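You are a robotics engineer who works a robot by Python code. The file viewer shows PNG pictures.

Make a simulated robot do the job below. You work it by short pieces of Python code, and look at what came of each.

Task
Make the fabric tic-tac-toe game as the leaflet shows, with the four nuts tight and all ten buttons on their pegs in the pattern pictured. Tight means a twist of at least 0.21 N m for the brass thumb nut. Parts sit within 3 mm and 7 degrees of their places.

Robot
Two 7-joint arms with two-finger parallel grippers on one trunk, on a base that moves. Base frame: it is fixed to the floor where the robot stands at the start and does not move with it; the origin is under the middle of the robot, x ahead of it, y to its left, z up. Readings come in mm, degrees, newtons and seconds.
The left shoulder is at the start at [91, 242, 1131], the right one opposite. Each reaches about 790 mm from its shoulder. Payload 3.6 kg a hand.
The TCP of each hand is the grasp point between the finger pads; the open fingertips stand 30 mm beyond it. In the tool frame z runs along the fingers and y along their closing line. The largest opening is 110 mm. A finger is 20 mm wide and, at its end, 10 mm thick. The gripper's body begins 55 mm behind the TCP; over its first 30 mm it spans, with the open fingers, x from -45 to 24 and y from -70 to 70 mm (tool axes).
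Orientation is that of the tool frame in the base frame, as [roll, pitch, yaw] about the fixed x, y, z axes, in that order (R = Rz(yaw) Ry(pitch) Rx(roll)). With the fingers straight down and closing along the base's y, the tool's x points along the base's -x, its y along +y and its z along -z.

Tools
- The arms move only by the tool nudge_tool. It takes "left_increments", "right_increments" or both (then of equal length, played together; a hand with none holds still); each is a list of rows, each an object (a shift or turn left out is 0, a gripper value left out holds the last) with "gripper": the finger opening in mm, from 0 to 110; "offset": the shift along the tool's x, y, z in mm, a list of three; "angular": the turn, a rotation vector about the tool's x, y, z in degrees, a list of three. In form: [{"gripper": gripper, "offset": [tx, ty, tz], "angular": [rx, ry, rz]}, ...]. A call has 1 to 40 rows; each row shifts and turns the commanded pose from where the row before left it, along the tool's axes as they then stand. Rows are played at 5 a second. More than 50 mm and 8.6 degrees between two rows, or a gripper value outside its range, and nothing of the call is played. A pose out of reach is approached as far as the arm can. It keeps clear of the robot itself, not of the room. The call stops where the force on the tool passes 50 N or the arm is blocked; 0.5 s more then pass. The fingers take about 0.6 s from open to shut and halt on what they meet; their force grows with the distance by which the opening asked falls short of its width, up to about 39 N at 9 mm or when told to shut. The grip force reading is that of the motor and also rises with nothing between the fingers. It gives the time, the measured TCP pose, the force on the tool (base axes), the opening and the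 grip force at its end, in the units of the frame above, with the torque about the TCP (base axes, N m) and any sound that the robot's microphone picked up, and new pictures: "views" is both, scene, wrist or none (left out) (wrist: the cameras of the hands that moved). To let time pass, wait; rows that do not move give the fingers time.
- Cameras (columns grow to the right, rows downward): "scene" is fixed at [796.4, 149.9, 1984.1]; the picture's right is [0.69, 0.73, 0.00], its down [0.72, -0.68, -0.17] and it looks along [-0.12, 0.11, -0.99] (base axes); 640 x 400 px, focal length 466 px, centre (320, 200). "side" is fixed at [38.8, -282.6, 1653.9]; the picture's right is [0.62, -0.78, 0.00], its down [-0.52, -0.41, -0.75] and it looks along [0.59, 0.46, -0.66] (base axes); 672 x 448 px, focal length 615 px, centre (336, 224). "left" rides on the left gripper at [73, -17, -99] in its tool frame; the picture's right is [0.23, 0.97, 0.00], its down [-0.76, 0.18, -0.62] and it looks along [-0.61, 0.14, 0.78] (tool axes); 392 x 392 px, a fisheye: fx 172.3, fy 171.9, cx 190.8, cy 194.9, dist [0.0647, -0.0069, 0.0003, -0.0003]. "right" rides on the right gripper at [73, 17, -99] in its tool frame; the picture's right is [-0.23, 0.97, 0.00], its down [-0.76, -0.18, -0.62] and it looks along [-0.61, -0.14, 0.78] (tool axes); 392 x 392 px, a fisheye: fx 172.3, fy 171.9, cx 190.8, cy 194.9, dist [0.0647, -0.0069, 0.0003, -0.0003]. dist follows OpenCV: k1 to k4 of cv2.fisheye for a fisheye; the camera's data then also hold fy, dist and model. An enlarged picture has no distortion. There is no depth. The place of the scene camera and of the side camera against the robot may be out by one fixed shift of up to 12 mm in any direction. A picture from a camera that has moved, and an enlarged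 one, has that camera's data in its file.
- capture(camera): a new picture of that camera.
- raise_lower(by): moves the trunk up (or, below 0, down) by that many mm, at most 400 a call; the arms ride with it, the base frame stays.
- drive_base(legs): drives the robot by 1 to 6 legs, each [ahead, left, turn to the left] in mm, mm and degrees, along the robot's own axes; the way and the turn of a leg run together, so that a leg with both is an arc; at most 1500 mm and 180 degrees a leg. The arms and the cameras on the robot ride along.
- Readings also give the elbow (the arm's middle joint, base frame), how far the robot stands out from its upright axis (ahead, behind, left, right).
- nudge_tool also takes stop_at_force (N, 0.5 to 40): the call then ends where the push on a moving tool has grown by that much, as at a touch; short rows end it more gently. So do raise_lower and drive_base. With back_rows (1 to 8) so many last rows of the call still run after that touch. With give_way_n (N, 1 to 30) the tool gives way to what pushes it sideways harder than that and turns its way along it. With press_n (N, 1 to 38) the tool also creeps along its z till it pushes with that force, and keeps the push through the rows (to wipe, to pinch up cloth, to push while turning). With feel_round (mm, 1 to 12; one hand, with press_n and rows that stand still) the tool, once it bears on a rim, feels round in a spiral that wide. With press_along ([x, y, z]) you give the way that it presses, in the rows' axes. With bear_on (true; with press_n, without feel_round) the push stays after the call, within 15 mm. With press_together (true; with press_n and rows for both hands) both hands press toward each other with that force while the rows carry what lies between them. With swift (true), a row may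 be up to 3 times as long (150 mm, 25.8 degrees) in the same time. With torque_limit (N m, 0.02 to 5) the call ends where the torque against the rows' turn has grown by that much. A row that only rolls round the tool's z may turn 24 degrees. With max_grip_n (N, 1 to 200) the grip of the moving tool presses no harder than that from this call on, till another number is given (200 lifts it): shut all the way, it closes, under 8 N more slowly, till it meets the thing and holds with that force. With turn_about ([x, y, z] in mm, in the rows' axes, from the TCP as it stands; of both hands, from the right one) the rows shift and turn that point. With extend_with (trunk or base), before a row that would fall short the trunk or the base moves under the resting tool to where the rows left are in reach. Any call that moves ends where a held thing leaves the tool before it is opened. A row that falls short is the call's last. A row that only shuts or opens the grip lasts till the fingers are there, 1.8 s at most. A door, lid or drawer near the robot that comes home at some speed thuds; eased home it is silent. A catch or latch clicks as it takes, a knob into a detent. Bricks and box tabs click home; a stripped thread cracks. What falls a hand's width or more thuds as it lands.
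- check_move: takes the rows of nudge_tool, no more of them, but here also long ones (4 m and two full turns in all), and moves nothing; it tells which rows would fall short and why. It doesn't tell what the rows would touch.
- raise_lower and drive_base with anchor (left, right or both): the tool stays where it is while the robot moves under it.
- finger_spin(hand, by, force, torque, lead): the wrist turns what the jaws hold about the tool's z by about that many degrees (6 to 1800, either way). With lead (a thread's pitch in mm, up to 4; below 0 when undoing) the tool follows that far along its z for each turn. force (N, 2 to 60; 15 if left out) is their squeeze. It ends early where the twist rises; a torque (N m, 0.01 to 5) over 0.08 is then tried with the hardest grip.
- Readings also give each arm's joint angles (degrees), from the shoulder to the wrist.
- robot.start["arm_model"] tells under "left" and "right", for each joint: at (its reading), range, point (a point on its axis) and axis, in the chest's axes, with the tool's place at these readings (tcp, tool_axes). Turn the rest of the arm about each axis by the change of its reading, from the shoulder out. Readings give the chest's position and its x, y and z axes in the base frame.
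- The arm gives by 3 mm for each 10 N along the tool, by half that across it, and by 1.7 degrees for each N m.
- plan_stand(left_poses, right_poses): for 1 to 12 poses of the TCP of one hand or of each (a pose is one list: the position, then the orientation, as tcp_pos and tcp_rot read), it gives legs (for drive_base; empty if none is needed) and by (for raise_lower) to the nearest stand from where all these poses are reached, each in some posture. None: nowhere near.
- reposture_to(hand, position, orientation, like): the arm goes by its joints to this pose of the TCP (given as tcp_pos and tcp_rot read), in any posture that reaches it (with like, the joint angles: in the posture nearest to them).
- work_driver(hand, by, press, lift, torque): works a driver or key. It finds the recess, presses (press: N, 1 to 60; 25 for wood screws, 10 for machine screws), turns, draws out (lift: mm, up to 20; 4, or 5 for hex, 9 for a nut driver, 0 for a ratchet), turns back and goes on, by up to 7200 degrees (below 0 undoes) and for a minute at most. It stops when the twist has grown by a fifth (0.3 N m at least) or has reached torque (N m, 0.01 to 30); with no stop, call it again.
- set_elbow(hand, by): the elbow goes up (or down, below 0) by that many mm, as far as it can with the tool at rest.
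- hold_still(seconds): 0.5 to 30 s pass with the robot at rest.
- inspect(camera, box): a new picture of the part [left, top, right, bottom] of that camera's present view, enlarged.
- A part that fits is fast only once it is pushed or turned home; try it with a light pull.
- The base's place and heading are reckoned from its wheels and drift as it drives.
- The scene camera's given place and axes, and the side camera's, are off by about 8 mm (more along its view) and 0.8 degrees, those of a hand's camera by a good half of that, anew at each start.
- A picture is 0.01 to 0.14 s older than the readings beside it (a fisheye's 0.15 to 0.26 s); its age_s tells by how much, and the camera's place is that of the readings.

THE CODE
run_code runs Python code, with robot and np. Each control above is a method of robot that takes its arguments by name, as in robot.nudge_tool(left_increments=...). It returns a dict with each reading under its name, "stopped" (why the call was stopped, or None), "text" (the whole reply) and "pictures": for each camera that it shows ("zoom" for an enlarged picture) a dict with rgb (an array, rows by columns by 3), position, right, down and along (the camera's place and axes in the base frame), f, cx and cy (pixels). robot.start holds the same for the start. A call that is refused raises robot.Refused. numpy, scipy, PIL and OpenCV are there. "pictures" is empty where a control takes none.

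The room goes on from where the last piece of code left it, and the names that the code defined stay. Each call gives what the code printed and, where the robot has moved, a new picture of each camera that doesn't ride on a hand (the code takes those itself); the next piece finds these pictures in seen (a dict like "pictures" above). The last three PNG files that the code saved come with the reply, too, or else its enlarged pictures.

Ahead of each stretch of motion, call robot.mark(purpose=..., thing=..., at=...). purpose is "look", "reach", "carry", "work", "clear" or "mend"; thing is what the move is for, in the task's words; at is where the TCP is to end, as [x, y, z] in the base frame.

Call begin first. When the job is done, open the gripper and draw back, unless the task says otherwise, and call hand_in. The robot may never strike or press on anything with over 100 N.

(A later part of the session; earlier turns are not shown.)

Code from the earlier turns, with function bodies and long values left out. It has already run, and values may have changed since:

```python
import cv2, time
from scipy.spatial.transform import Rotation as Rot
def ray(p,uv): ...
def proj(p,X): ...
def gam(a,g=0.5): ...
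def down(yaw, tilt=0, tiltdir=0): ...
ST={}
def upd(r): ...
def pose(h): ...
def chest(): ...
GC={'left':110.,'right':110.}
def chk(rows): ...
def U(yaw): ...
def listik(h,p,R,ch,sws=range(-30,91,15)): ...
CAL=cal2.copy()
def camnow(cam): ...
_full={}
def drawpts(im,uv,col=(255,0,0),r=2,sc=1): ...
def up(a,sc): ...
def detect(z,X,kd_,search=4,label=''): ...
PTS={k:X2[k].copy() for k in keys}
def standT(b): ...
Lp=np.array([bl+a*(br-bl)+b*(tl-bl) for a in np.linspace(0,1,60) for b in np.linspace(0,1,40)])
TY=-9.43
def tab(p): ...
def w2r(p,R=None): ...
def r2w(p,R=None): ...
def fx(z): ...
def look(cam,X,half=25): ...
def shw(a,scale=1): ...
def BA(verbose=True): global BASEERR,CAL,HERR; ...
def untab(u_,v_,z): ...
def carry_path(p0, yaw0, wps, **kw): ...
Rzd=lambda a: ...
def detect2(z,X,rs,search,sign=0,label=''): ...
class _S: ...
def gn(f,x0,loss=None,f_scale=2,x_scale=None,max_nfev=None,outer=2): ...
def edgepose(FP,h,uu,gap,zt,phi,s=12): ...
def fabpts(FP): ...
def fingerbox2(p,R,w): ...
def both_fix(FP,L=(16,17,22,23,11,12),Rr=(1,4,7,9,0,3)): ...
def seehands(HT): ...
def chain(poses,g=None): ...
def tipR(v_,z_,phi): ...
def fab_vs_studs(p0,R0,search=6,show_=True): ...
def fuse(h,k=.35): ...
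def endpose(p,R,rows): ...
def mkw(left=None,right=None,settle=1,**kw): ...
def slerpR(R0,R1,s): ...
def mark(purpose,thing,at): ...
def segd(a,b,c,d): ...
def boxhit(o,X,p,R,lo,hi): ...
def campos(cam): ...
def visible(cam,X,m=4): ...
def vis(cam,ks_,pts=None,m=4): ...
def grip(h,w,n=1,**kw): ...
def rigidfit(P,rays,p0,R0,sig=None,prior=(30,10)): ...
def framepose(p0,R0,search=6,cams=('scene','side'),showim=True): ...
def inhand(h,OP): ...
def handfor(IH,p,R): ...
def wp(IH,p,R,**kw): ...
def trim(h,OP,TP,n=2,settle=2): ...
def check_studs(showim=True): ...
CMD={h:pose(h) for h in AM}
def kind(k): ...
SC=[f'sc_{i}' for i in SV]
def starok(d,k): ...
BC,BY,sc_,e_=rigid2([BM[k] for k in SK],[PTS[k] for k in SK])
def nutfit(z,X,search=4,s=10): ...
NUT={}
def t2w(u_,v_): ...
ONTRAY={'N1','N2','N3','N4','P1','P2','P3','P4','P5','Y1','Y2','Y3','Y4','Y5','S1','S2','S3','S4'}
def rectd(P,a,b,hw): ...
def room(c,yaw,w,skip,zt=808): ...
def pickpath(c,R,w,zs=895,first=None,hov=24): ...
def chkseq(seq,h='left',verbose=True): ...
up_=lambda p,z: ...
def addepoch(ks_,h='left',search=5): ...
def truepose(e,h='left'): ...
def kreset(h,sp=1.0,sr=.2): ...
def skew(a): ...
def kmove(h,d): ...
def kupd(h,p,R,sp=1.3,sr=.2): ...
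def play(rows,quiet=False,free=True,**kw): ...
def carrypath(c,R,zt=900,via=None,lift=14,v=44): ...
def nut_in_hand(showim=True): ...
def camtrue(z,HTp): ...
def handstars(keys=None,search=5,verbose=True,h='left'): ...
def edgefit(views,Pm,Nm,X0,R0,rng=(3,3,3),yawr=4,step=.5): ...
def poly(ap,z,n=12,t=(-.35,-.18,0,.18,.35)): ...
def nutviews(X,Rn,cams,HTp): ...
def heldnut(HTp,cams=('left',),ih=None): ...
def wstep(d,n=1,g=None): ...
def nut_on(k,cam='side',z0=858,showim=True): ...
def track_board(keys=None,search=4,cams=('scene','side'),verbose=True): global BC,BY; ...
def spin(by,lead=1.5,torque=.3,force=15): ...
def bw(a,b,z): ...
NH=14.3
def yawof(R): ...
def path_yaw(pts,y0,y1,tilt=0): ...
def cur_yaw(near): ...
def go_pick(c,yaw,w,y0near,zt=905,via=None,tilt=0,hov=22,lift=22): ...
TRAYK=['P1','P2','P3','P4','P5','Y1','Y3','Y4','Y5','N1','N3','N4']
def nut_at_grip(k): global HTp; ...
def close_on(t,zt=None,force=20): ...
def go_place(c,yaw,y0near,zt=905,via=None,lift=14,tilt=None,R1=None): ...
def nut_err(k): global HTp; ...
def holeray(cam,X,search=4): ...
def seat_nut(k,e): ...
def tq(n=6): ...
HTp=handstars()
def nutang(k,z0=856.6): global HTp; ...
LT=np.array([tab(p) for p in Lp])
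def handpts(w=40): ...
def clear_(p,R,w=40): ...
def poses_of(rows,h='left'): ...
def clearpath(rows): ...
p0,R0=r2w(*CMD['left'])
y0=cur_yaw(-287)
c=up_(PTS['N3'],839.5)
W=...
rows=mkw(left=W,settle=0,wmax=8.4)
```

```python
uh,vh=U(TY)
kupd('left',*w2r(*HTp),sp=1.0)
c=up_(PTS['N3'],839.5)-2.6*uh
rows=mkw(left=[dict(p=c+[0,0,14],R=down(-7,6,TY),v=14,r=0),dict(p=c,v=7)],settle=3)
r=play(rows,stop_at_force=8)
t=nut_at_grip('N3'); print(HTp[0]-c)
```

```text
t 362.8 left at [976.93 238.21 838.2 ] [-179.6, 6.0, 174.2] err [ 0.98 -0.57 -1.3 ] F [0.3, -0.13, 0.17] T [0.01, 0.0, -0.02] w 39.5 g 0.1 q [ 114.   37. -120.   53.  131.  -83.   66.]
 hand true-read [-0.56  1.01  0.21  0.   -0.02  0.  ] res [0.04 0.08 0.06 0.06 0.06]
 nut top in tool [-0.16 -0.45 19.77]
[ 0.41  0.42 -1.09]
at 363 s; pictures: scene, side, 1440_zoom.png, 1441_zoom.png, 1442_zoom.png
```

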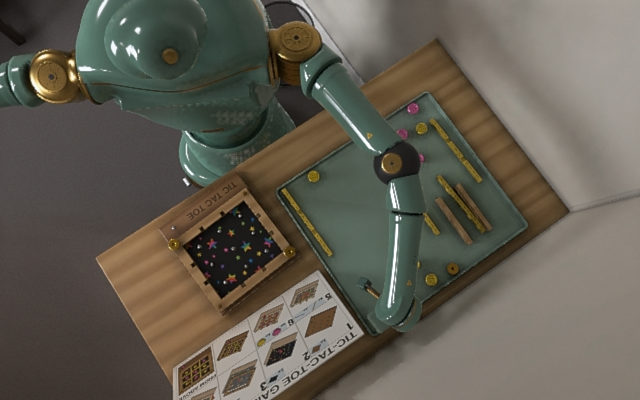

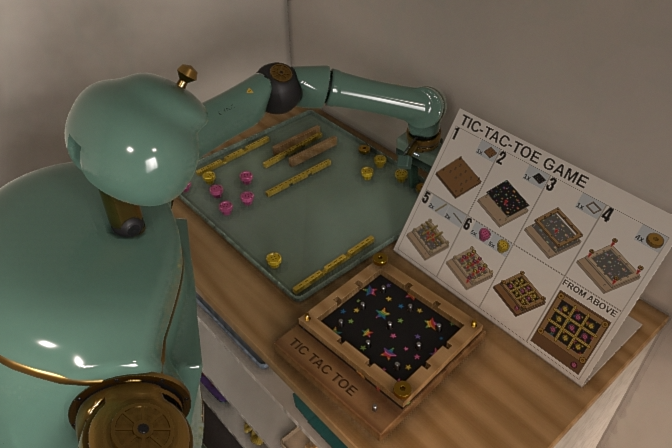

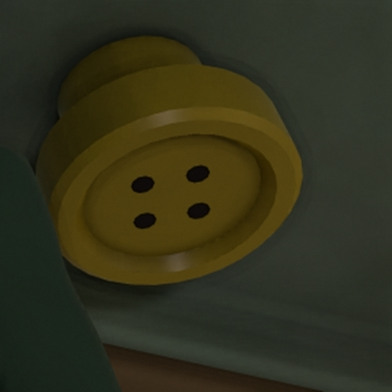

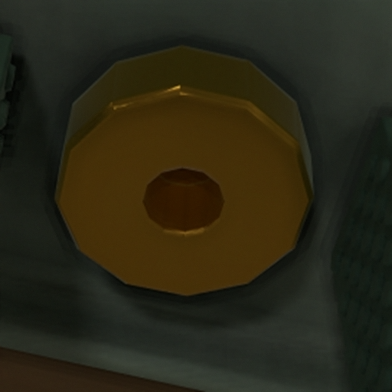

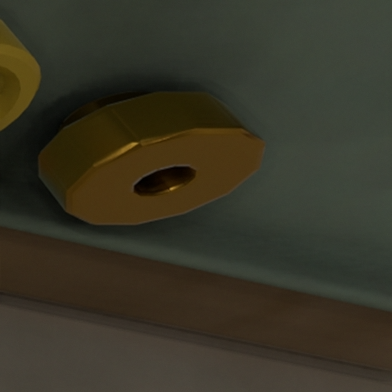

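```python
r=close_on(np.array([0,t[1],t[2]]),None,20)
HTp=handstars([a for a in TRAYK if a in ONTRAY-{'N3'}])
d=detect(look('left',PTS['N3'],20),PTS['N3'],'nut',4,'N3'); q=camtrue(d['z'],HTp); o,dd=ray(q,d['uv']); X=o+dd*(PTS['N3'][2]-o[2])/dd[2]
NI=HTp[1].T@(X-HTp[0]); print('NI',NI,X-PTS['N3'],NH)
ONTRAY.discard('N3')
p0,R0=r2w(*CMD['left']); R1=R0.copy(); k='s_fr'
tgt=PTS[k]+[0,0,NH+3.0]-R1@NI; print(tgt)
W=[dict(p=p0+[0,0,14],v=12,r=0),dict(p=up_(p0,895)-8*uh+6*vh,v=26,r=30),dict(p=untab(285,545,912),r=90),dict(p=untab(262,330,912),r=60),dict(p=up_(tgt,908),r=12),dict(p=tgt,v=6)]
rows=mkw(left=W,settle=3); clearpath(rows)
mark('carry','brass thumb nut',tgt)
if chk(rows):
    r=play(rows); e=nut_err(k)
```

```text
t 364.2 left at [977.01 237.41 838.9 ] [-179.7, 5.9, 174.2] err [ 0.86 -1.42 -0.06] F [0.19, -0.13, 0.69] T [0.02, 0.05, -0.04] w 25.2 g 19.1 q [ 114.   37. -120.   53.  131.  -83.   66.]
 hand true-read [-1.18  0.12  0.38  0.09 -0.   -0.09] res [0.02 0.03 0.04 0.03]
NI [ 0.21  0.54 20.59] [-0.74 -0.62  0.  ] 14.3
[687.79 -45.65 891.77]
 clearance wall/leaflet/left wall [ 25.  14. 453.] at rows [1 1 7] of 23
23 rows: every row is in reach
t 368.9 left at [687.33 -45.38 894.2 ] [-179.7, 5.9, 174.2] err [-0.47  0.26  2.44] F [0.08, -0.35, -0.46] T [0.0, -0.03, -0.01] w 25.1 g 19.2 q [ 120.   -2. -114.   60.  136.  -91.  114.]
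 hand true-read [ 0.52 -0.53 -0.06  0.01 -0.02 -0.07] res [0.02 0.01 0.03 0.03 0.03 0.04 0.01 0.01 0.   0.02]
 nut bottom - stud tip [ 0.03 -0.25  5.38]
at 369 s; pictures: scene, side, 1461_zoom.png, 1462_zoom.png, 1463_zoom.png
```

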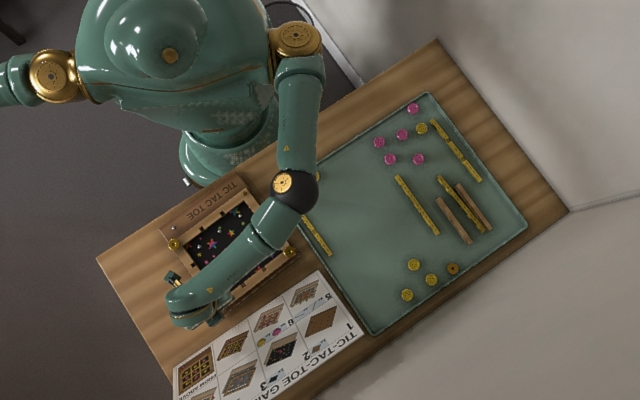

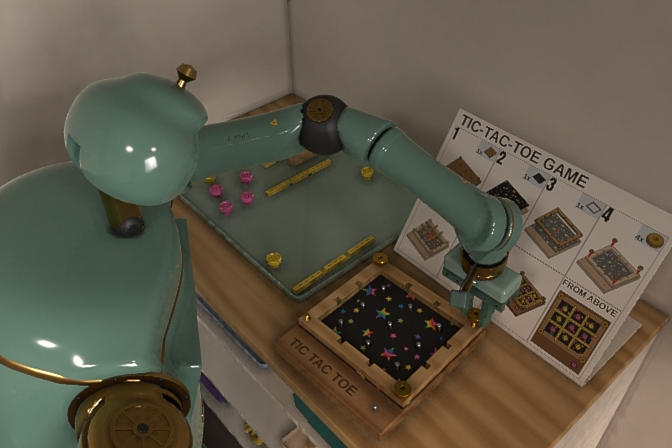

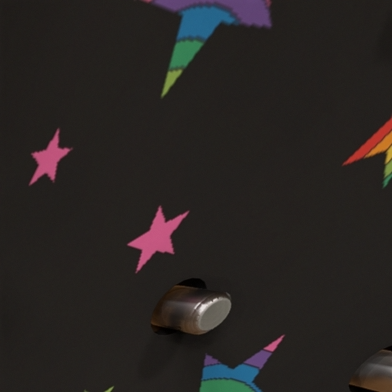

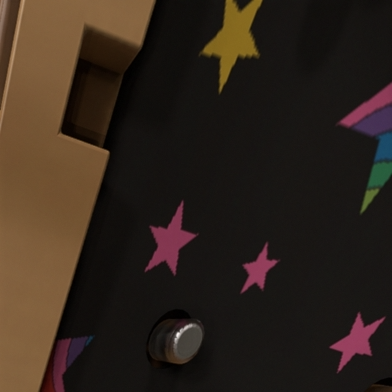

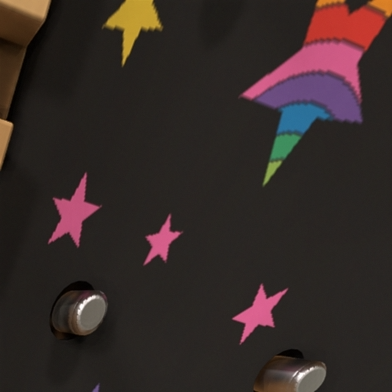

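```python
X=HTp[0]+HTp[1]@NI
r1,v1=holeray('left',X); r2,v2=holeray('side',X)
o,dd=r1; print('left ray at z',o+dd*(X[2]-o[2])/dd[2]-X); o,dd=r2; print('side ray at z',o+dd*(X[2]-o[2])/dd[2]-X)
a=look('left',X-[0,0,12],28); b=look('side',X-[0,0,12],28)
shw(np.hstack([cv2.resize(x,(440,440)) for x in (v1,v2,gam(a['rgb'],.6),gam(b['rgb'],.6))]))
```

```text
left ray at z [-1.33 -0.1   0.  ]
side ray at z [-1.44 -0.52  0.  ]
at 369 s; pictures: v063.png
```

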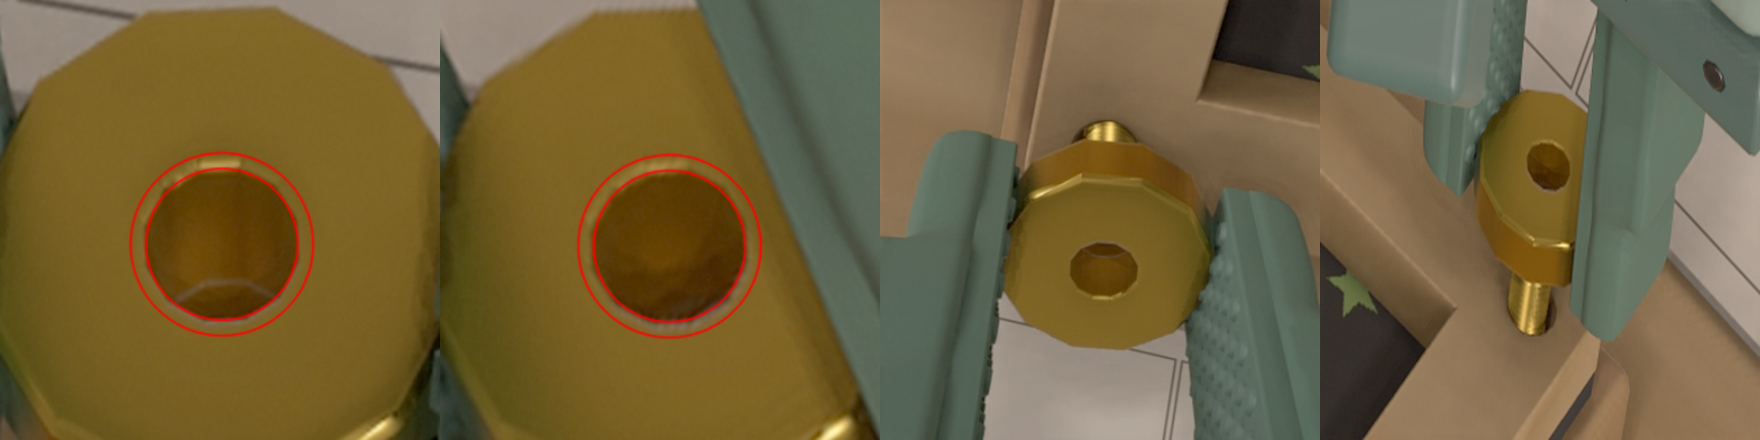

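```python
NI=HTp[1].T@(X+[-.1,0,-1.6]-HTp[0]); e=HTp[0]+HTp[1]@NI-[0,0,NH]-PTS[k]
mark('carry','brass thumb nut',tgt-[0,0,9])
e=seat_nut(k,e)
X=HTp[0]+HTp[1]@NI; a=look('left',X-[0,0,6],28); b=look('side',X-[0,0,6],28)
shw(np.hstack([cv2.resize(x,(500,500)) for x in (gam(a['rgb'],.6),gam(b['rgb'],.6))]))
```

```text
t 370.6 left at [687.92 -45.69 886.7 ] [-179.8, 5.9, 174.2] err None F [-0.5, 1.1, 0.4] T [0.05, 0.01, 0.0] w 25.1 g 18.8 q [ 119.   -2. -114.   60.  136.  -91.  114.]
  >> stopped in row 6 (left hand): the force on the tool changed by as much as was asked; the commanded pose now lies on the row's line, as far along as the tool got
 F [1.0, 1.48, 0.65]
 hand true-read [-1.27  1.08  0.17 -0.01  0.03 -0.06] res [0.04 0.01 0.03 0.06 0.02 0.02 0.03 0.04 0.01 0.01]
 nut bottom - stud tip [-1.5   1.08 -3.49]
 hand - stud [-3.42  0.86 32.91]
at 371 s; pictures: scene, side, v064.png
```

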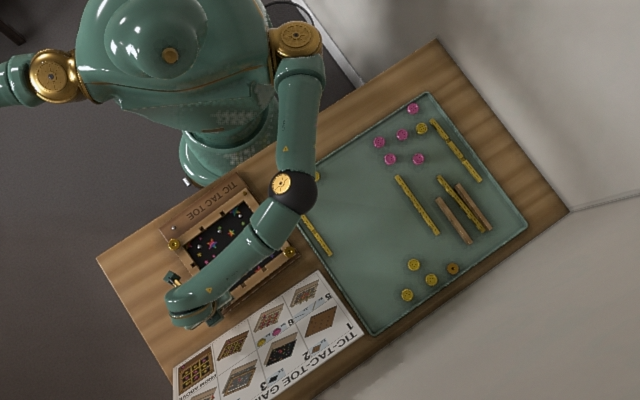

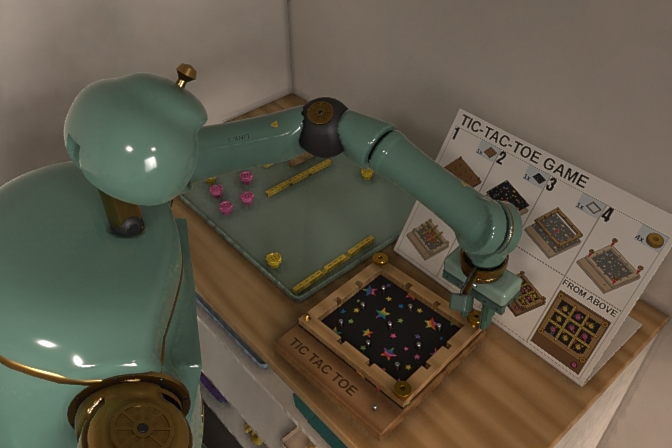

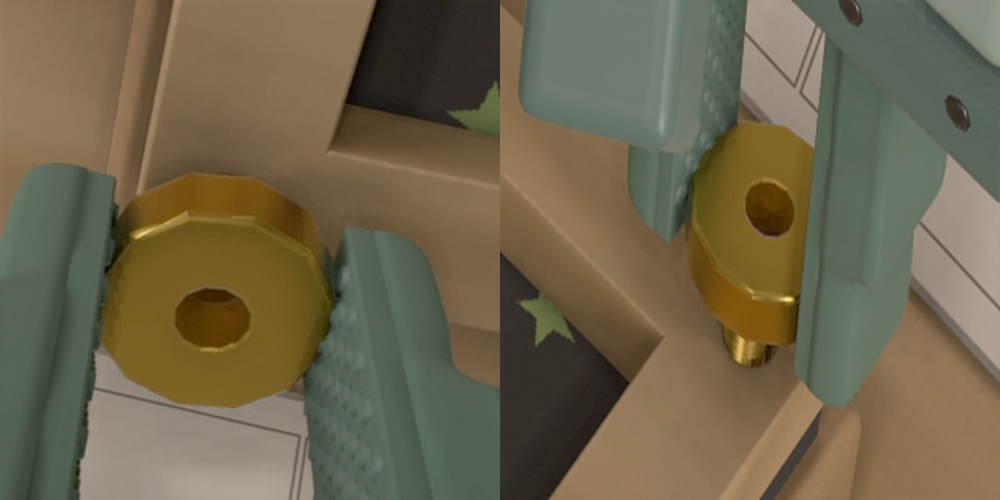

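```python
track_board(); HTp=handstars()
X=HTp[0]+HTp[1]@NI
r1,v1=holeray('left',X); r2,v2=holeray('side',X)
for o,dd in (r1,r2):
    print(dd.round(2),[(zz,(o+dd*(zz-o[2])/dd[2]-PTS[k])[:2].round(2).tolist()) for zz in (862,864,865,866,867)])
print(X-PTS[k])
a=nut_on(k,'left',z0=864,showim=False); b=nut_on(k,'side',z0=864,showim=False)
shw(np.hstack([a[2],b[2],cv2.resize(v1,(400,520)),cv2.resize(v2,(400,520))]))
```

```text
board [608.76  67.27] -5.82 moved [1.04 4.08] 0.35 n 16 res 0.03
 hand true-read [-1.32  1.04  0.2  -0.02  0.03 -0.07] res [0.04 0.   0.03 0.07 0.03 0.03 0.02 0.04 0.02 0.02]
[ 0.6   0.04 -0.8 ] [(862, [3.78, -1.11]), (864, [2.27, -1.21]), (865, [1.51, -1.27]), (866, [0.75, -1.32]), (867, [-0.0, -1.37])]
[ 0.62  0.22 -0.75] [(862, [3.82, 0.1]), (864, [2.16, -0.5]), (865, [1.33, -0.8]), (866, [0.5, -1.09]), (867, [-0.34, -1.39])]
[-1.5   1.08 10.83]
left s_fr nut top z 867.6 turn 19.5
side s_fr nut top z 866.15 turn 27.0
at 371 s; pictures: none, as the robot has not moved
```

```python
shw(np.hstack([a[2],b[2],cv2.resize(v1,(360,520)),cv2.resize(v2,(360,520))]))
sc=look('scene',X,30); cc=robot.capture(camera='left')['pictures']['left']; s2=look('side',X-[0,0,8],22)
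shw(np.hstack([cv2.resize(gam(x['rgb'],.6),(600,600)) for x in (sc,cc,s2)]))
```

```text
at 371 s; pictures: v067.png
```

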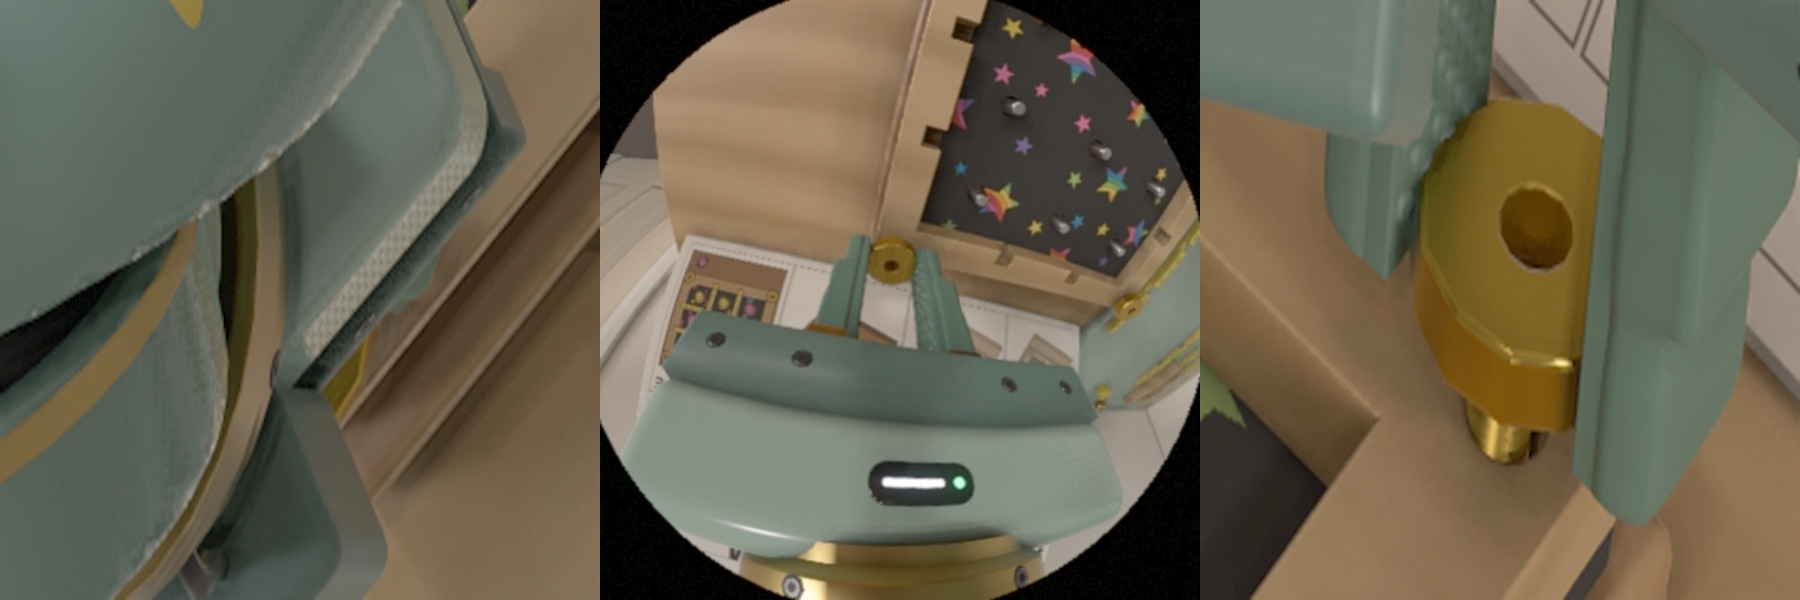

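```python
def ov(cam,X,half,pts,size=640):
    z=look(cam,X,half); q=fx(z) if cam!='left' else camtrue(z,HTp); s_=size/q['rgb'].shape[0]
    return drawpts(up(gam(q['rgb'],.6),s_),proj(q,np.array(pts)),r=1,sc=s_)
ax=[np.r_[PTS[k][:2],zz] for zz in np.arange(842.4,868,1)]
ring=[np.r_[PTS[k][:2]+3*np.array([np.cos(t_),np.sin(t_)]),842.4] for t_ in np.linspace(0,6.28,24)]
i1=ov('side',X-[0,0,8],22,ax+ring); i2=ov('left',X-[0,0,4],22,ax+ring)
hh=min(i1.shape[0],i2.shape[0]); shw(np.hstack([i1[:hh],i2[:hh]]))
```

```text
at 371 s; pictures: v068.png
```

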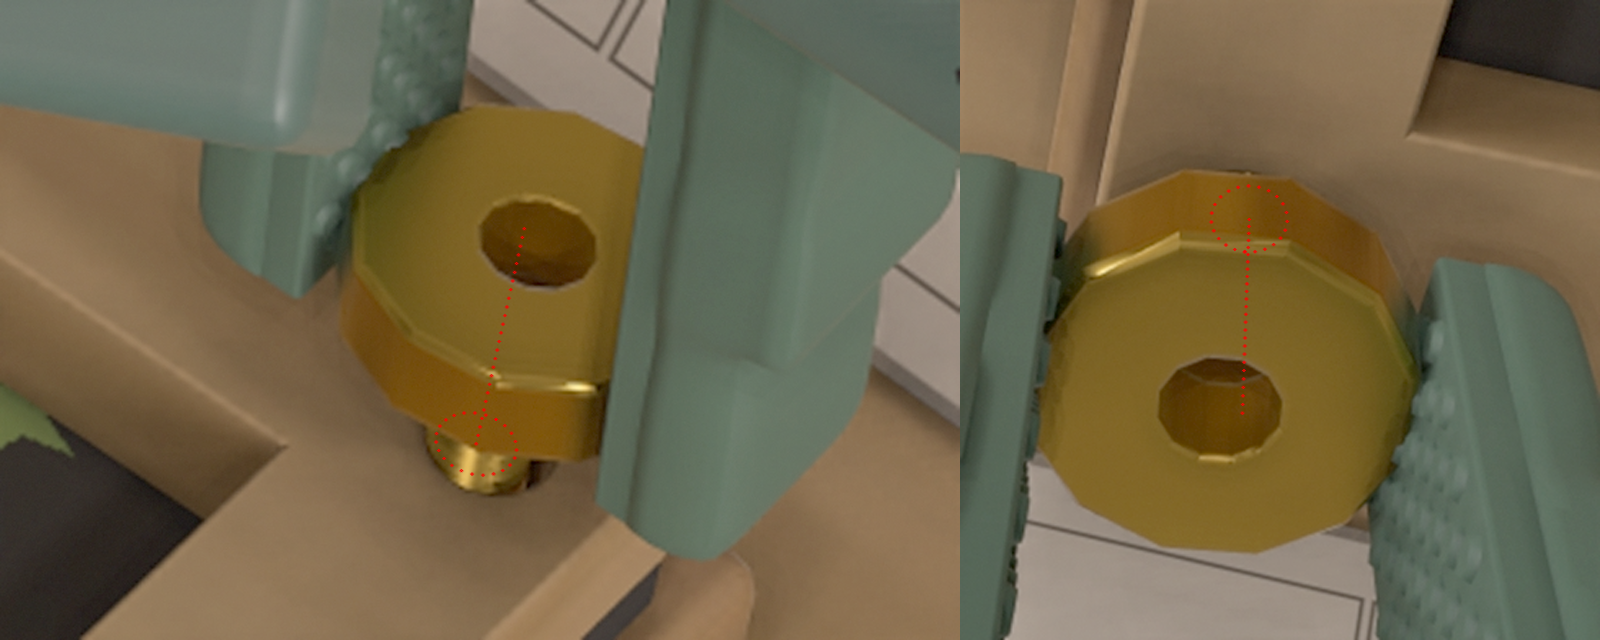

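```python
o,dd=r1; ot=HTp[1].T@(o-HTp[0]); dt=HTp[1].T@dd; print('ray in tool',ot,dt,[(ot+dt*(zz-ot[2])/dt[2]).round(2) for zz in (19,20,21,22)],'NI',NI)
w=25.1; F=[HTp[0]+HTp[1]@np.array([10,s*w/2,zz]) for s in(1,-1) for zz in np.arange(0,31,1.)]
i2=ov('left',X-[0,0,0],26,F,600)
q0=fx(d['z']); i0=cv2.resize(gam(q0['rgb'],.5),(600,600))
shw(np.hstack([i2[:600],i0]))
print(pose('left'),HTp)
```

```text
ray in tool [  69.8   -18.39 -100.29] [-0.51  0.12  0.85] [array([-0.84, -1.89, 19.  ]), array([-1.43, -1.75, 20.  ]), array([-2.02, -1.61, 21.  ]), array([-2.61, -1.47, 22.  ])] NI [ 0.47  0.54 22.17]
(array([692. , -33.8, 886.7]), array([[-0.99,  0.1 ,  0.11],
       [ 0.1 ,  0.99, -0.01],
       [-0.11, -0.  , -0.99]])) (array([686.3 , -44.65, 886.9 ]), array([[-0.99,  0.12,  0.1 ],
       [ 0.12,  0.99, -0.02],
       [-0.11, -0.  , -0.99]]))
at 371 s; pictures: v069.png
```

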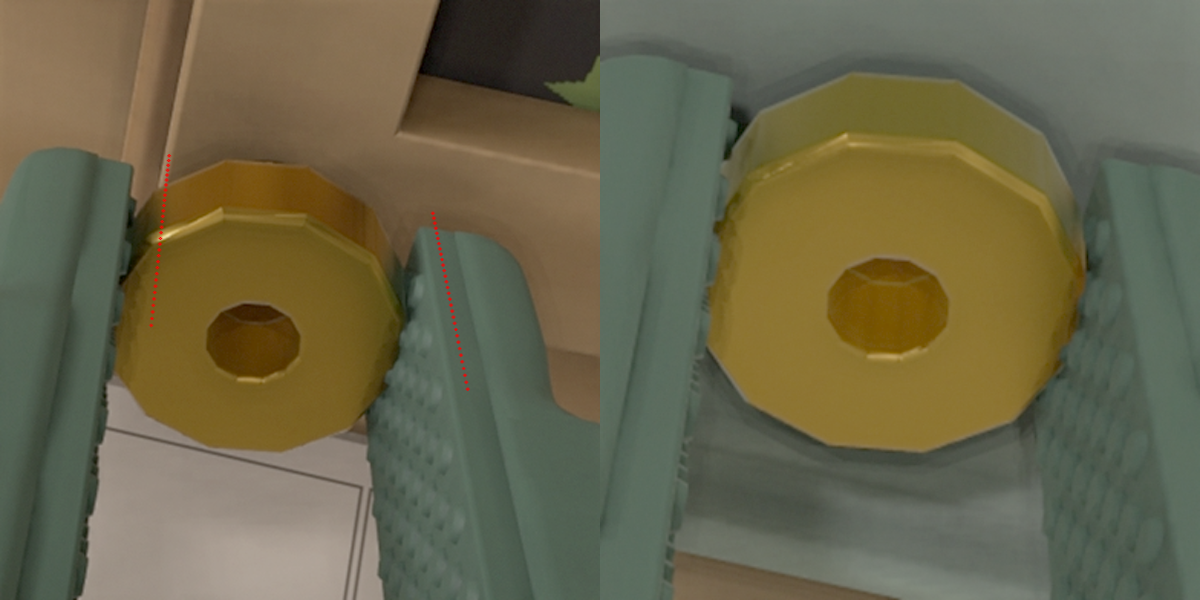

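```python
z=look('left',X,20); p,R=pose('left'); print(R.T@(np.array(z['position'])-p), z['Rt'])
print(CAL)
```

```text
[  72.62  -18.22 -100.72] [[-0.99  0.1   0.11]
 [ 0.1   0.99 -0.01]
 [-0.11 -0.   -0.99]]
[-1.01  6.81 -0.09  0.7  -0.63 -0.45 -1.06  1.39 -3.97  0.29  0.12  0.35 -2.82 -0.17  0.44  0.11  0.25 -0.    2.96 -1.2   0.73 -0.32 -0.24 -0.16]
at 371 s; pictures: 1521_zoom.png
```

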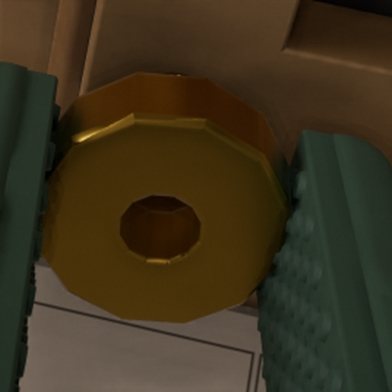

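```python
st=robot.start; pc=st['pictures']['left']; Rs=Rot.from_euler('xyz',st['left_tcp_rot'],degrees=True).as_matrix()
MO=Rs.T@(np.array(pc['position'])-np.array(st['left_tcp_pos'])); MA=Rs.T@np.c_[pc['right'],pc['down'],pc['along']]
print(MO,MA.round(4))
full=robot.capture(camera='left')['pictures']['left']; print(np.array(full['position']),np.array(z['position']))
Rf=np.c_[full['right'],full['down'],full['along']]@MA.T; print(np.array(full['position'])-Rf@MO,pose('left')[0],np.degrees(Rot.from_matrix(Rf@pose('left')[1].T).as_rotvec()))
```

```text
[ 74.03 -16.24 -99.37] [[ 0.23 -0.76 -0.61]
 [ 0.97  0.18  0.14]
 [-0.   -0.62  0.78]]
[607.7 -43.2 979.2] [607.7 -43.2 979.2]
[692.94 -35.8  888.11] [692.  -33.8 886.7] [-0.08  0.05  0.14]
at 371 s; pictures: none, as the robot has not moved
```

```python
MO=np.array([73.,-17,-99])
def readpose(h='left'):
    key=(h,ST['t'])
    if key not in _full: _full[key]=camnow(h)[0]
    f=_full[key]; R=pose(h)[1]; return r2w(np.array(f['position'],float)-R@MO,R)
def camtrue(z,HTp):
    q=fx(z); p,R=readpose(z['cam']); dR=HTp[1]@R.T; q['position']=HTp[0]+dR@(q['position']-p)
    for a in('right','down','along'): q[a]=dR@q[a]
    return q
def handstars(keys=None,search=5,verbose=True,h='left'):
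    keys=vis(h,keys or SC); p,R=readpose(h); P=[];rays=[]; pr=r2w(*pose(h))[0]
    for k in keys:
        d=detect(look(h,PTS[k],20),PTS[k],kind(k),search,k)
        if (kind(k)=='star' and starok(d,k)) or (kind(k)=='btn' and abs(d['r']-4.25)<.2) or kind(k)=='nut': P.append(PTS[k]); rays.append(ray(fx(d['z']),d['uv']))
    def f(x):
        Rr=Rot.from_rotvec(np.radians(x[3:])).as_matrix()
        return np.r_[np.concatenate([np.cross(X-(p+x[:3]+Rr@(o-p)),Rr@dd)/.1 for X,(o,dd) in zip(P,rays)]+[np.zeros(0)]),(x[:3]-(pr-p)/2)/1.5,x[3:]/.12]
    s=gn(f,np.zeros(6),loss='soft_l1'); e=np.linalg.norm(s.fun[:-6].reshape(-1,3),axis=1)*.1
    if verbose: print(' hand true-read',(p+s.x[:3]-pr).round(2),'true-cam',s.x.round(2),'res',np.round(e,2))
    return p+s.x[:3],Rot.from_rotvec(np.radians(s.x[3:])).as_matrix()@R
HTp=handstars(); r1,v1=holeray('left',X); o,dd=r1; ot=HTp[1].T@(o-HTp[0]); dt=HTp[1].T@dd
for zz in (18,19,20,21,22): t_=ot+dt*(zz-ot[2])/dt[2]; print(t_.round(2),(HTp[0]+HTp[1]@t_-PTS[k]).round(2))
print('hand-stud',HTp[0]-PTS[k], 'cmd-stud',r2w(*CMD['left'])[0]-PTS[k])
```

```text
hand true-read [-1.27 -0.2   1.92] true-cam [-1.31  1.04  0.16 -0.01  0.04 -0.07] res [0.04 0.01 0.03 0.07 0.02 0.02 0.02 0.04 0.02 0.02]
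[ 1.14 -1.04 18.  ] [-2.74 -1.57 16.65]
[ 0.55 -0.9  19.  ] [-2.03 -1.52 15.72]
[-0.04 -0.76 20.  ] [-1.32 -1.47 14.78]
[-0.64 -0.62 21.  ] [-0.62 -1.42 13.85]
[-1.23 -0.48 22.  ] [ 0.09 -1.37 12.92]
hand-stud [-3.37 -0.38 34.66] cmd-stud [-1.8  -0.19 32.74]
at 371 s; pictures: 1531_zoom.png, 1532_zoom.png, 1533_zoom.png
```

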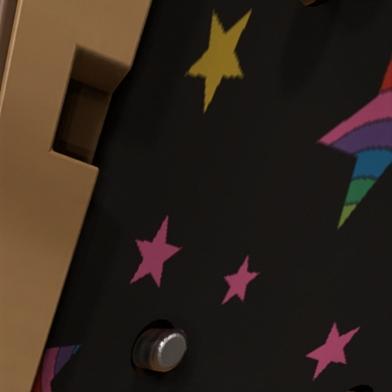

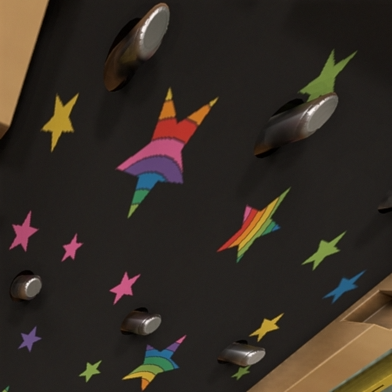

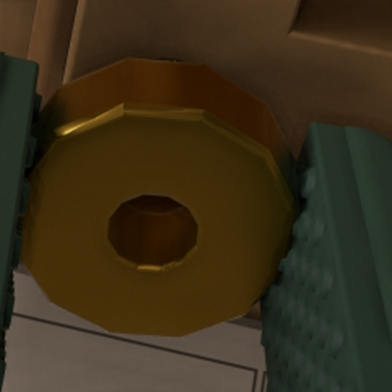

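```python
t_=ot+dt*(21-ot[2])/dt[2]; NI=t_.copy()
r=play({'left':wstep([.7,1.5,0.],1)+[{}]+wstep([0,0,-10.5],7)},free=False,stop_at_force=4)
r=upd(robot.hold_still(seconds=.5)); print(r['left_mean force'])
e=nut_err(k); r1,v1=holeray('left',HTp[0]+HTp[1]@NI); o,dd=r1
print([(zz,(o+dd*(zz-o[2])/dd[2]-PTS[k])[:2].round(2).tolist()) for zz in (860,861,862,863,864,866)])
```

```text
t 373.1 left at [687.65 -44.38 882.  ] [-179.7, 5.9, 174.3] err None F [1.3, -1.7, 0.0] T [-0.03, 0.0, 0.02] w 25.1 g 19.5 q [ 119.   -2. -114.   60.  135.  -90.  114.]
  >> stopped in row 8 (left hand): the force on the tool changed by as much as was asked; the commanded pose now lies on the row's line, as far along as the tool got
[1.28, -0.67, -0.51]
 hand true-read [-0.69  0.41  0.31] true-cam [-0.53 -0.37 -0.53  0.01 -0.   -0.01] res [0.03 0.03 0.01 0.08 0.03 0.01 0.05 0.03 0.05 0.03]
 nut bottom - stud tip [-0.08  0.48 -6.77]
[(860, [1.31, -0.18]), (861, [0.56, -0.23]), (862, [-0.2, -0.28]), (863, [-0.95, -0.32]), (864, [-1.71, -0.37]), (866, [-3.21, -0.47])]
at 374 s; pictures: scene, side, 1545_zoom.png, 1546_zoom.png, 1547_zoom.png
```

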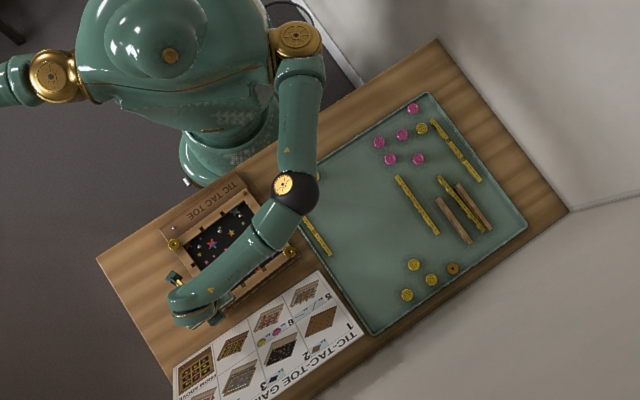

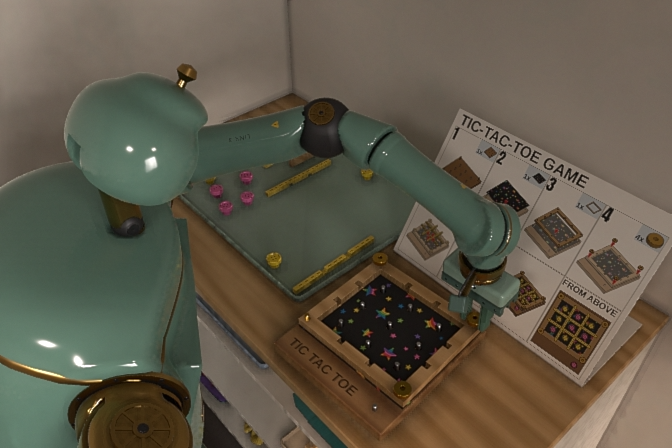

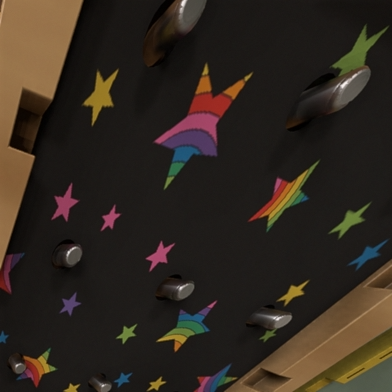

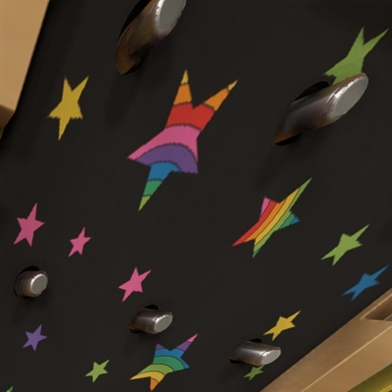

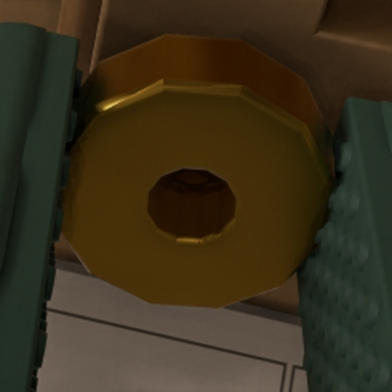

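```python
kupd('left',*w2r(*HTp),sp=.7)
tgt=up_(PTS[k],877.5); mark('work','brass thumb nut',tgt)
r=grip('left',36,max_grip_n=200)
r=play(mkw(left=[dict(p=tgt,R=down(-7),v=4)],settle=2))
HTp=handstars(); print('hand-stud',HTp[0]-PTS[k]); shw(cv2.resize(gam(look('left',PTS[k]+[0,0,7],30)['rgb'],.6),(500,500)))
```

```text
t 374.4 left at [687.06 -43.97 882.1 ] [-179.7, 6.0, 174.2] err [-0.03  0.07 -0.15] F [0.33, -0.39, -0.39] T [-0.02, 0.04, 0.0] w 36.3 g 0.1 q [ 119.   -2. -114.   61.  135.  -90.  115.]
t 375.4 left at [689.95 -44.43 876.  ] [179.9, -0.1, 174.1] err [ 0.2   1.08 -1.5 ] F [-0.01, 0.03, 0.6] T [0.0, -0.04, -0.01] w 36.3 g 0.0 q [ 116.   -2. -112.   53.  140.  -94.  110.]
 hand true-read [-0.97 -1.85  1.17] true-cam [-0.86 -1.05 -0.24 -0.01 -0.05 -0.04] res [0.06 0.02 0.02 0.03 0.03 0.01 0.03 0.06 0.03 0.  ]
hand-stud [-0.75 -0.78 23.21]
at 375 s; pictures: scene, side, v070.png
```

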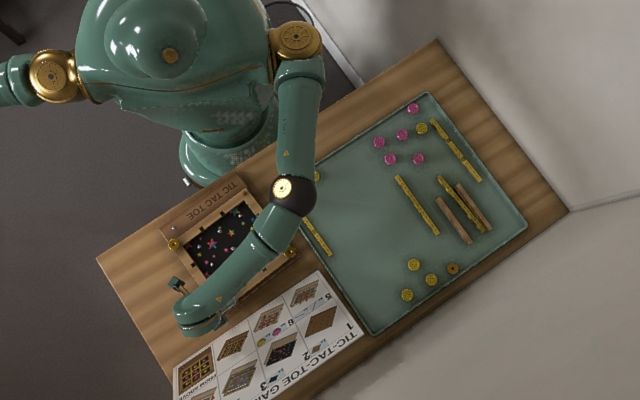

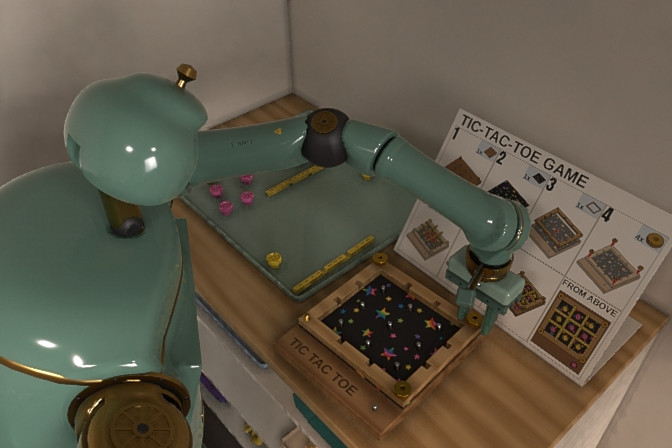

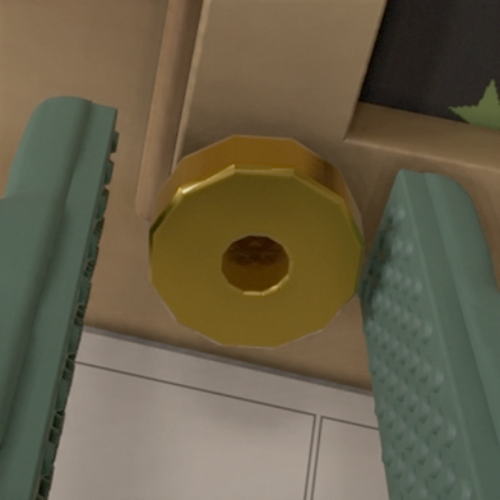

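```python
r=play({'left':wstep([.7,1.3,0.],1)},free=False)
r=spin(1800,lead=1.25,torque=.33); print(r['text'].split('\n')[-4:])
track_board(); HTp=handstars(); print('hand-stud',HTp[0]-PTS[k])
a=nut_on(k,'left',showim=False); b=nut_on(k,'side',showim=False); shw(np.hstack([a[2],b[2]]))
```

```text
t 376.1 left at [691.24 -44.85 877.6 ] [180.0, 0.0, 174.2] err [ 0.79 -0.86  0.41] F [-0.2, 0.3, 0.7] T [-0.02, 0.0, 0.0] w 36.3 g 0.0 q [ 116.   -2. -112.   54.  140.  -94.  110.]
t 434.5 stopped: None
left [694.3, -32.9, 873.7] [-179.6, -0.5, -106.6] F [0.7, 0.2, -0.3] [0.06, -0.22, 0.01] T [0.0, 0.0, -0.01] w 40.4 g 0.0 
   q [87.1, -5.5, -52.6, 55.3, 103.2, -138.0, -150.2] elbow [640.5, 244.4, 990.2]
  >> stops so far: 1 | fingers rolled: 1180.0 | strokes: 7
['chest axes: [[0.7796, -0.5674, -0.2652], [0.5885, 0.8085, 0.0003], [0.2142, -0.1563, 0.9642]]', 'stops so far: 1', 'fingers rolled: 1180.0', 'strokes: 7']
 board [608.54  67.56] -5.82 moved [0.83 4.37] 0.35 n 17 res 0.02
 hand true-read [-1.04 -0.06  0.62] true-cam [-1.94 -0.93  0.17  0.01  0.02  0.  ] res [0.04 0.02 0.03]
hand-stud [-0.61  0.33 20.36]
left s_fr nut top z 857.1 turn 19.0
side s_fr nut top z 857.65 turn 17.5
at 435 s; pictures: scene, side, v071.png
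```

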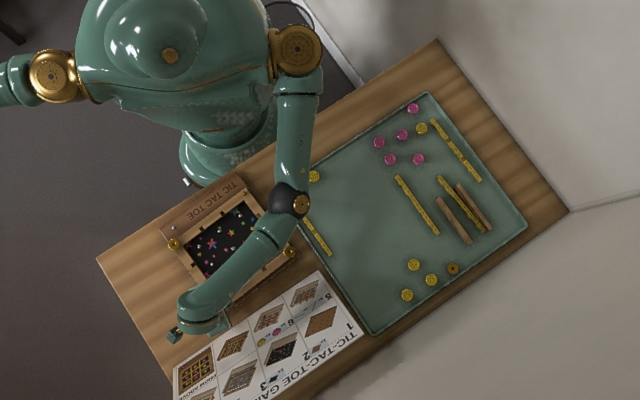

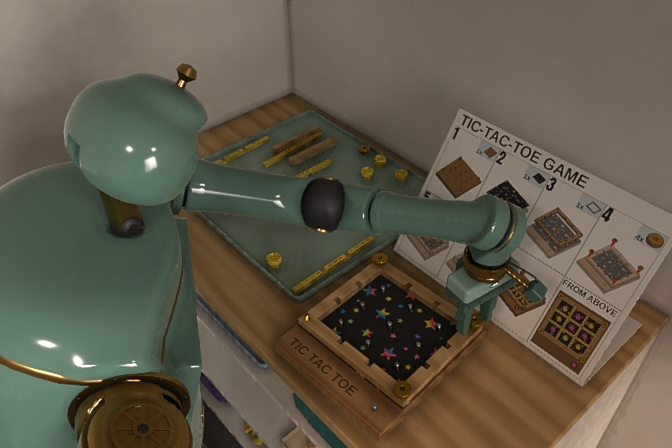

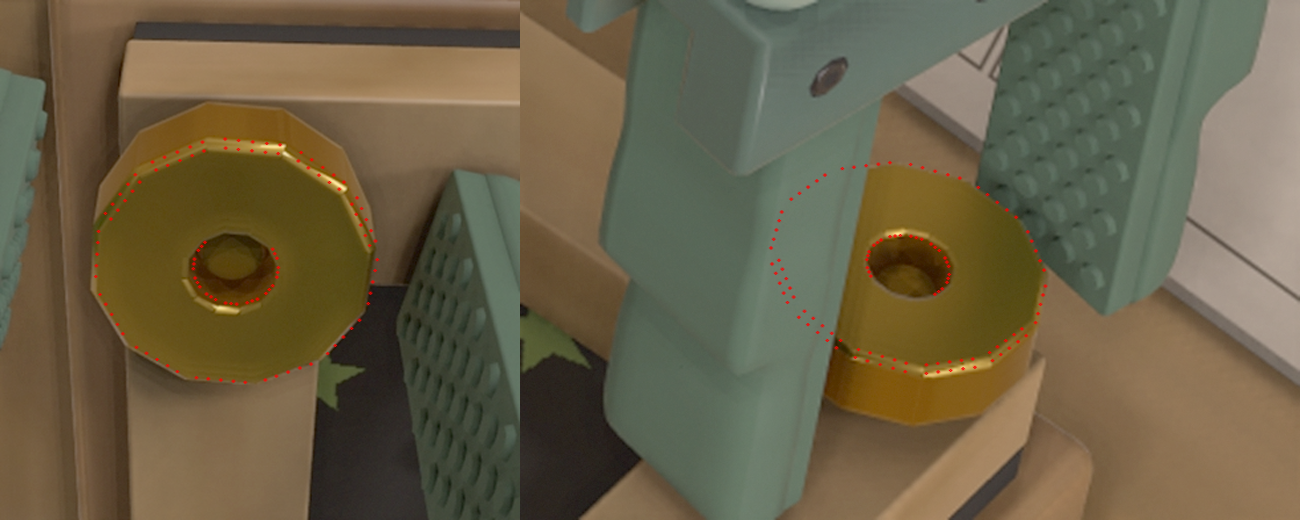

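```python
r=spin(620,lead=.4,torque=.36); print(r['text'].split('\n')[-4:])
track_board(); HTp=handstars(); print('hand-stud',HTp[0]-PTS[k])
a=nut_on(k,'left',showim=False); b=nut_on(k,'side',showim=False); shw(np.hstack([a[2],b[2]]))
```

```text
t 483.4 stopped: None
left [694.4, -32.0, 874.5] [179.1, -0.2, -6.7] F [0.3, 0.8, -0.1] [0.01, 0.47, -0.18] T [-0.02, 0.02, -0.01] w 40.2 g 0.0 
   q [91.4, -2.7, -62.2, 55.3, 108.3, -129.6, -53.0] elbow [653.9, 250.0, 1008.6]
  >> stops so far: 1 | fingers rolled: 620.0 | strokes: 5
['chest axes: [[0.7796, -0.5674, -0.2651], [0.5886, 0.8085, 0.0002], [0.2142, -0.1562, 0.9642]]', 'stops so far: 1', 'fingers rolled: 620.0', 'strokes: 5']
 board [608.7   67.54] -5.78 moved [0.99 4.35] 0.39 n 19 res 0.03
 hand true-read [ 0.09 -2.72  1.32] true-cam [-0.26 -1.17 -0.2   0.01  0.   -0.02] res [0.02 0.03 0.04]
hand-stud [ 0.4  -1.48 21.86]
left s_fr nut top z 856.55 turn 8.5
side s_fr nut top z 856.4 turn 9.5
at 483 s; pictures: scene, side, v072.png
```

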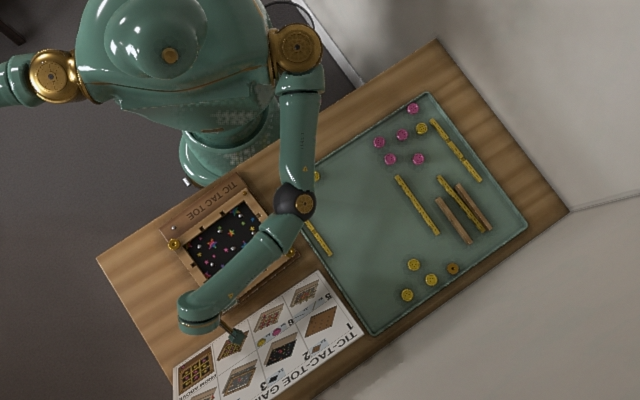

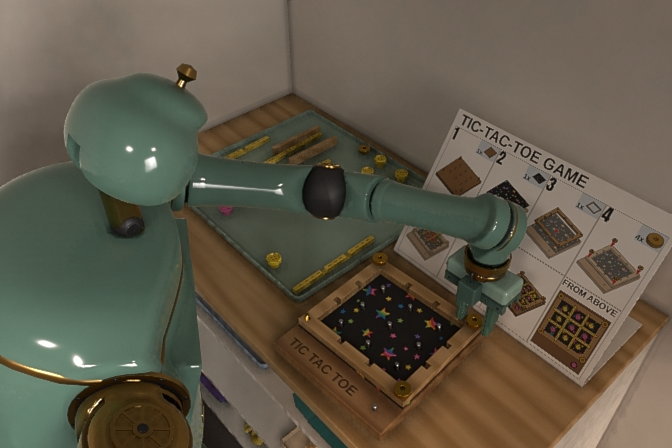

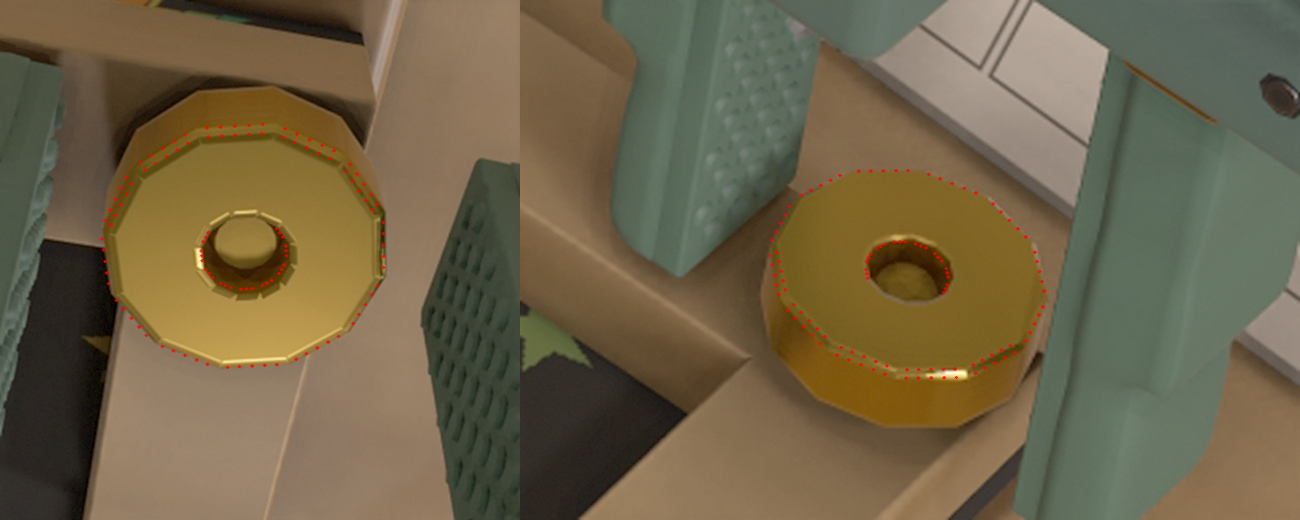

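```python
mark('work','brass thumb nut',up_(PTS[k],875))
r=play({'left':wstep([-.3,1.0,-.8],1)+[{'gripper':0.}]},free=False,max_grip_n=200)
a0,i0=nutang(k)
r=play({'left':[{'angular':[0,0,1.0]} for _ in range(14)]},free=False)
m=tq(2); B0=BY
track_board(); a1,i1=nutang(k); print('nut',a0,a1,'board',BY-B0); shw(np.hstack([i0,i1]))
```

```text
t 484.1 left at [690.06 -43.73 873.4 ] [178.8, 0.0, -6.7] err [ 0.32 -0.79 -0.3 ] F [1.5, -1.6, 2.4] T [-0.16, -0.04, 0.0] w 26.8 g 39.3 q [  91.   -2.  -62.   56.  108. -130.  -53.]
t 487.2 left at [690.46 -44.04 873.2 ] [179.3, -0.4, -20.6] err [ 0.72 -1.09 -0.5 ] F [-0.5, 4.4, -0.2] T [0.14, 0.01, 0.0] w 26.0 g 38.9 q [  91.   -3.  -61.   55.  108. -131.  -66.]
 Tz [-0.1 -0.1] mean [ 0.24 -0.04 -0.1 ] F [2.82, 1.72, -0.06] [179.2, -0.3, -20.9] 25.6
 board [608.7   68.17] -5.63 moved [0.98 4.98] 0.55 n 19 res 0.02
nut 9.0 8.0 board 0.15462523495496505
at 488 s; pictures: scene, side, v073.png
```

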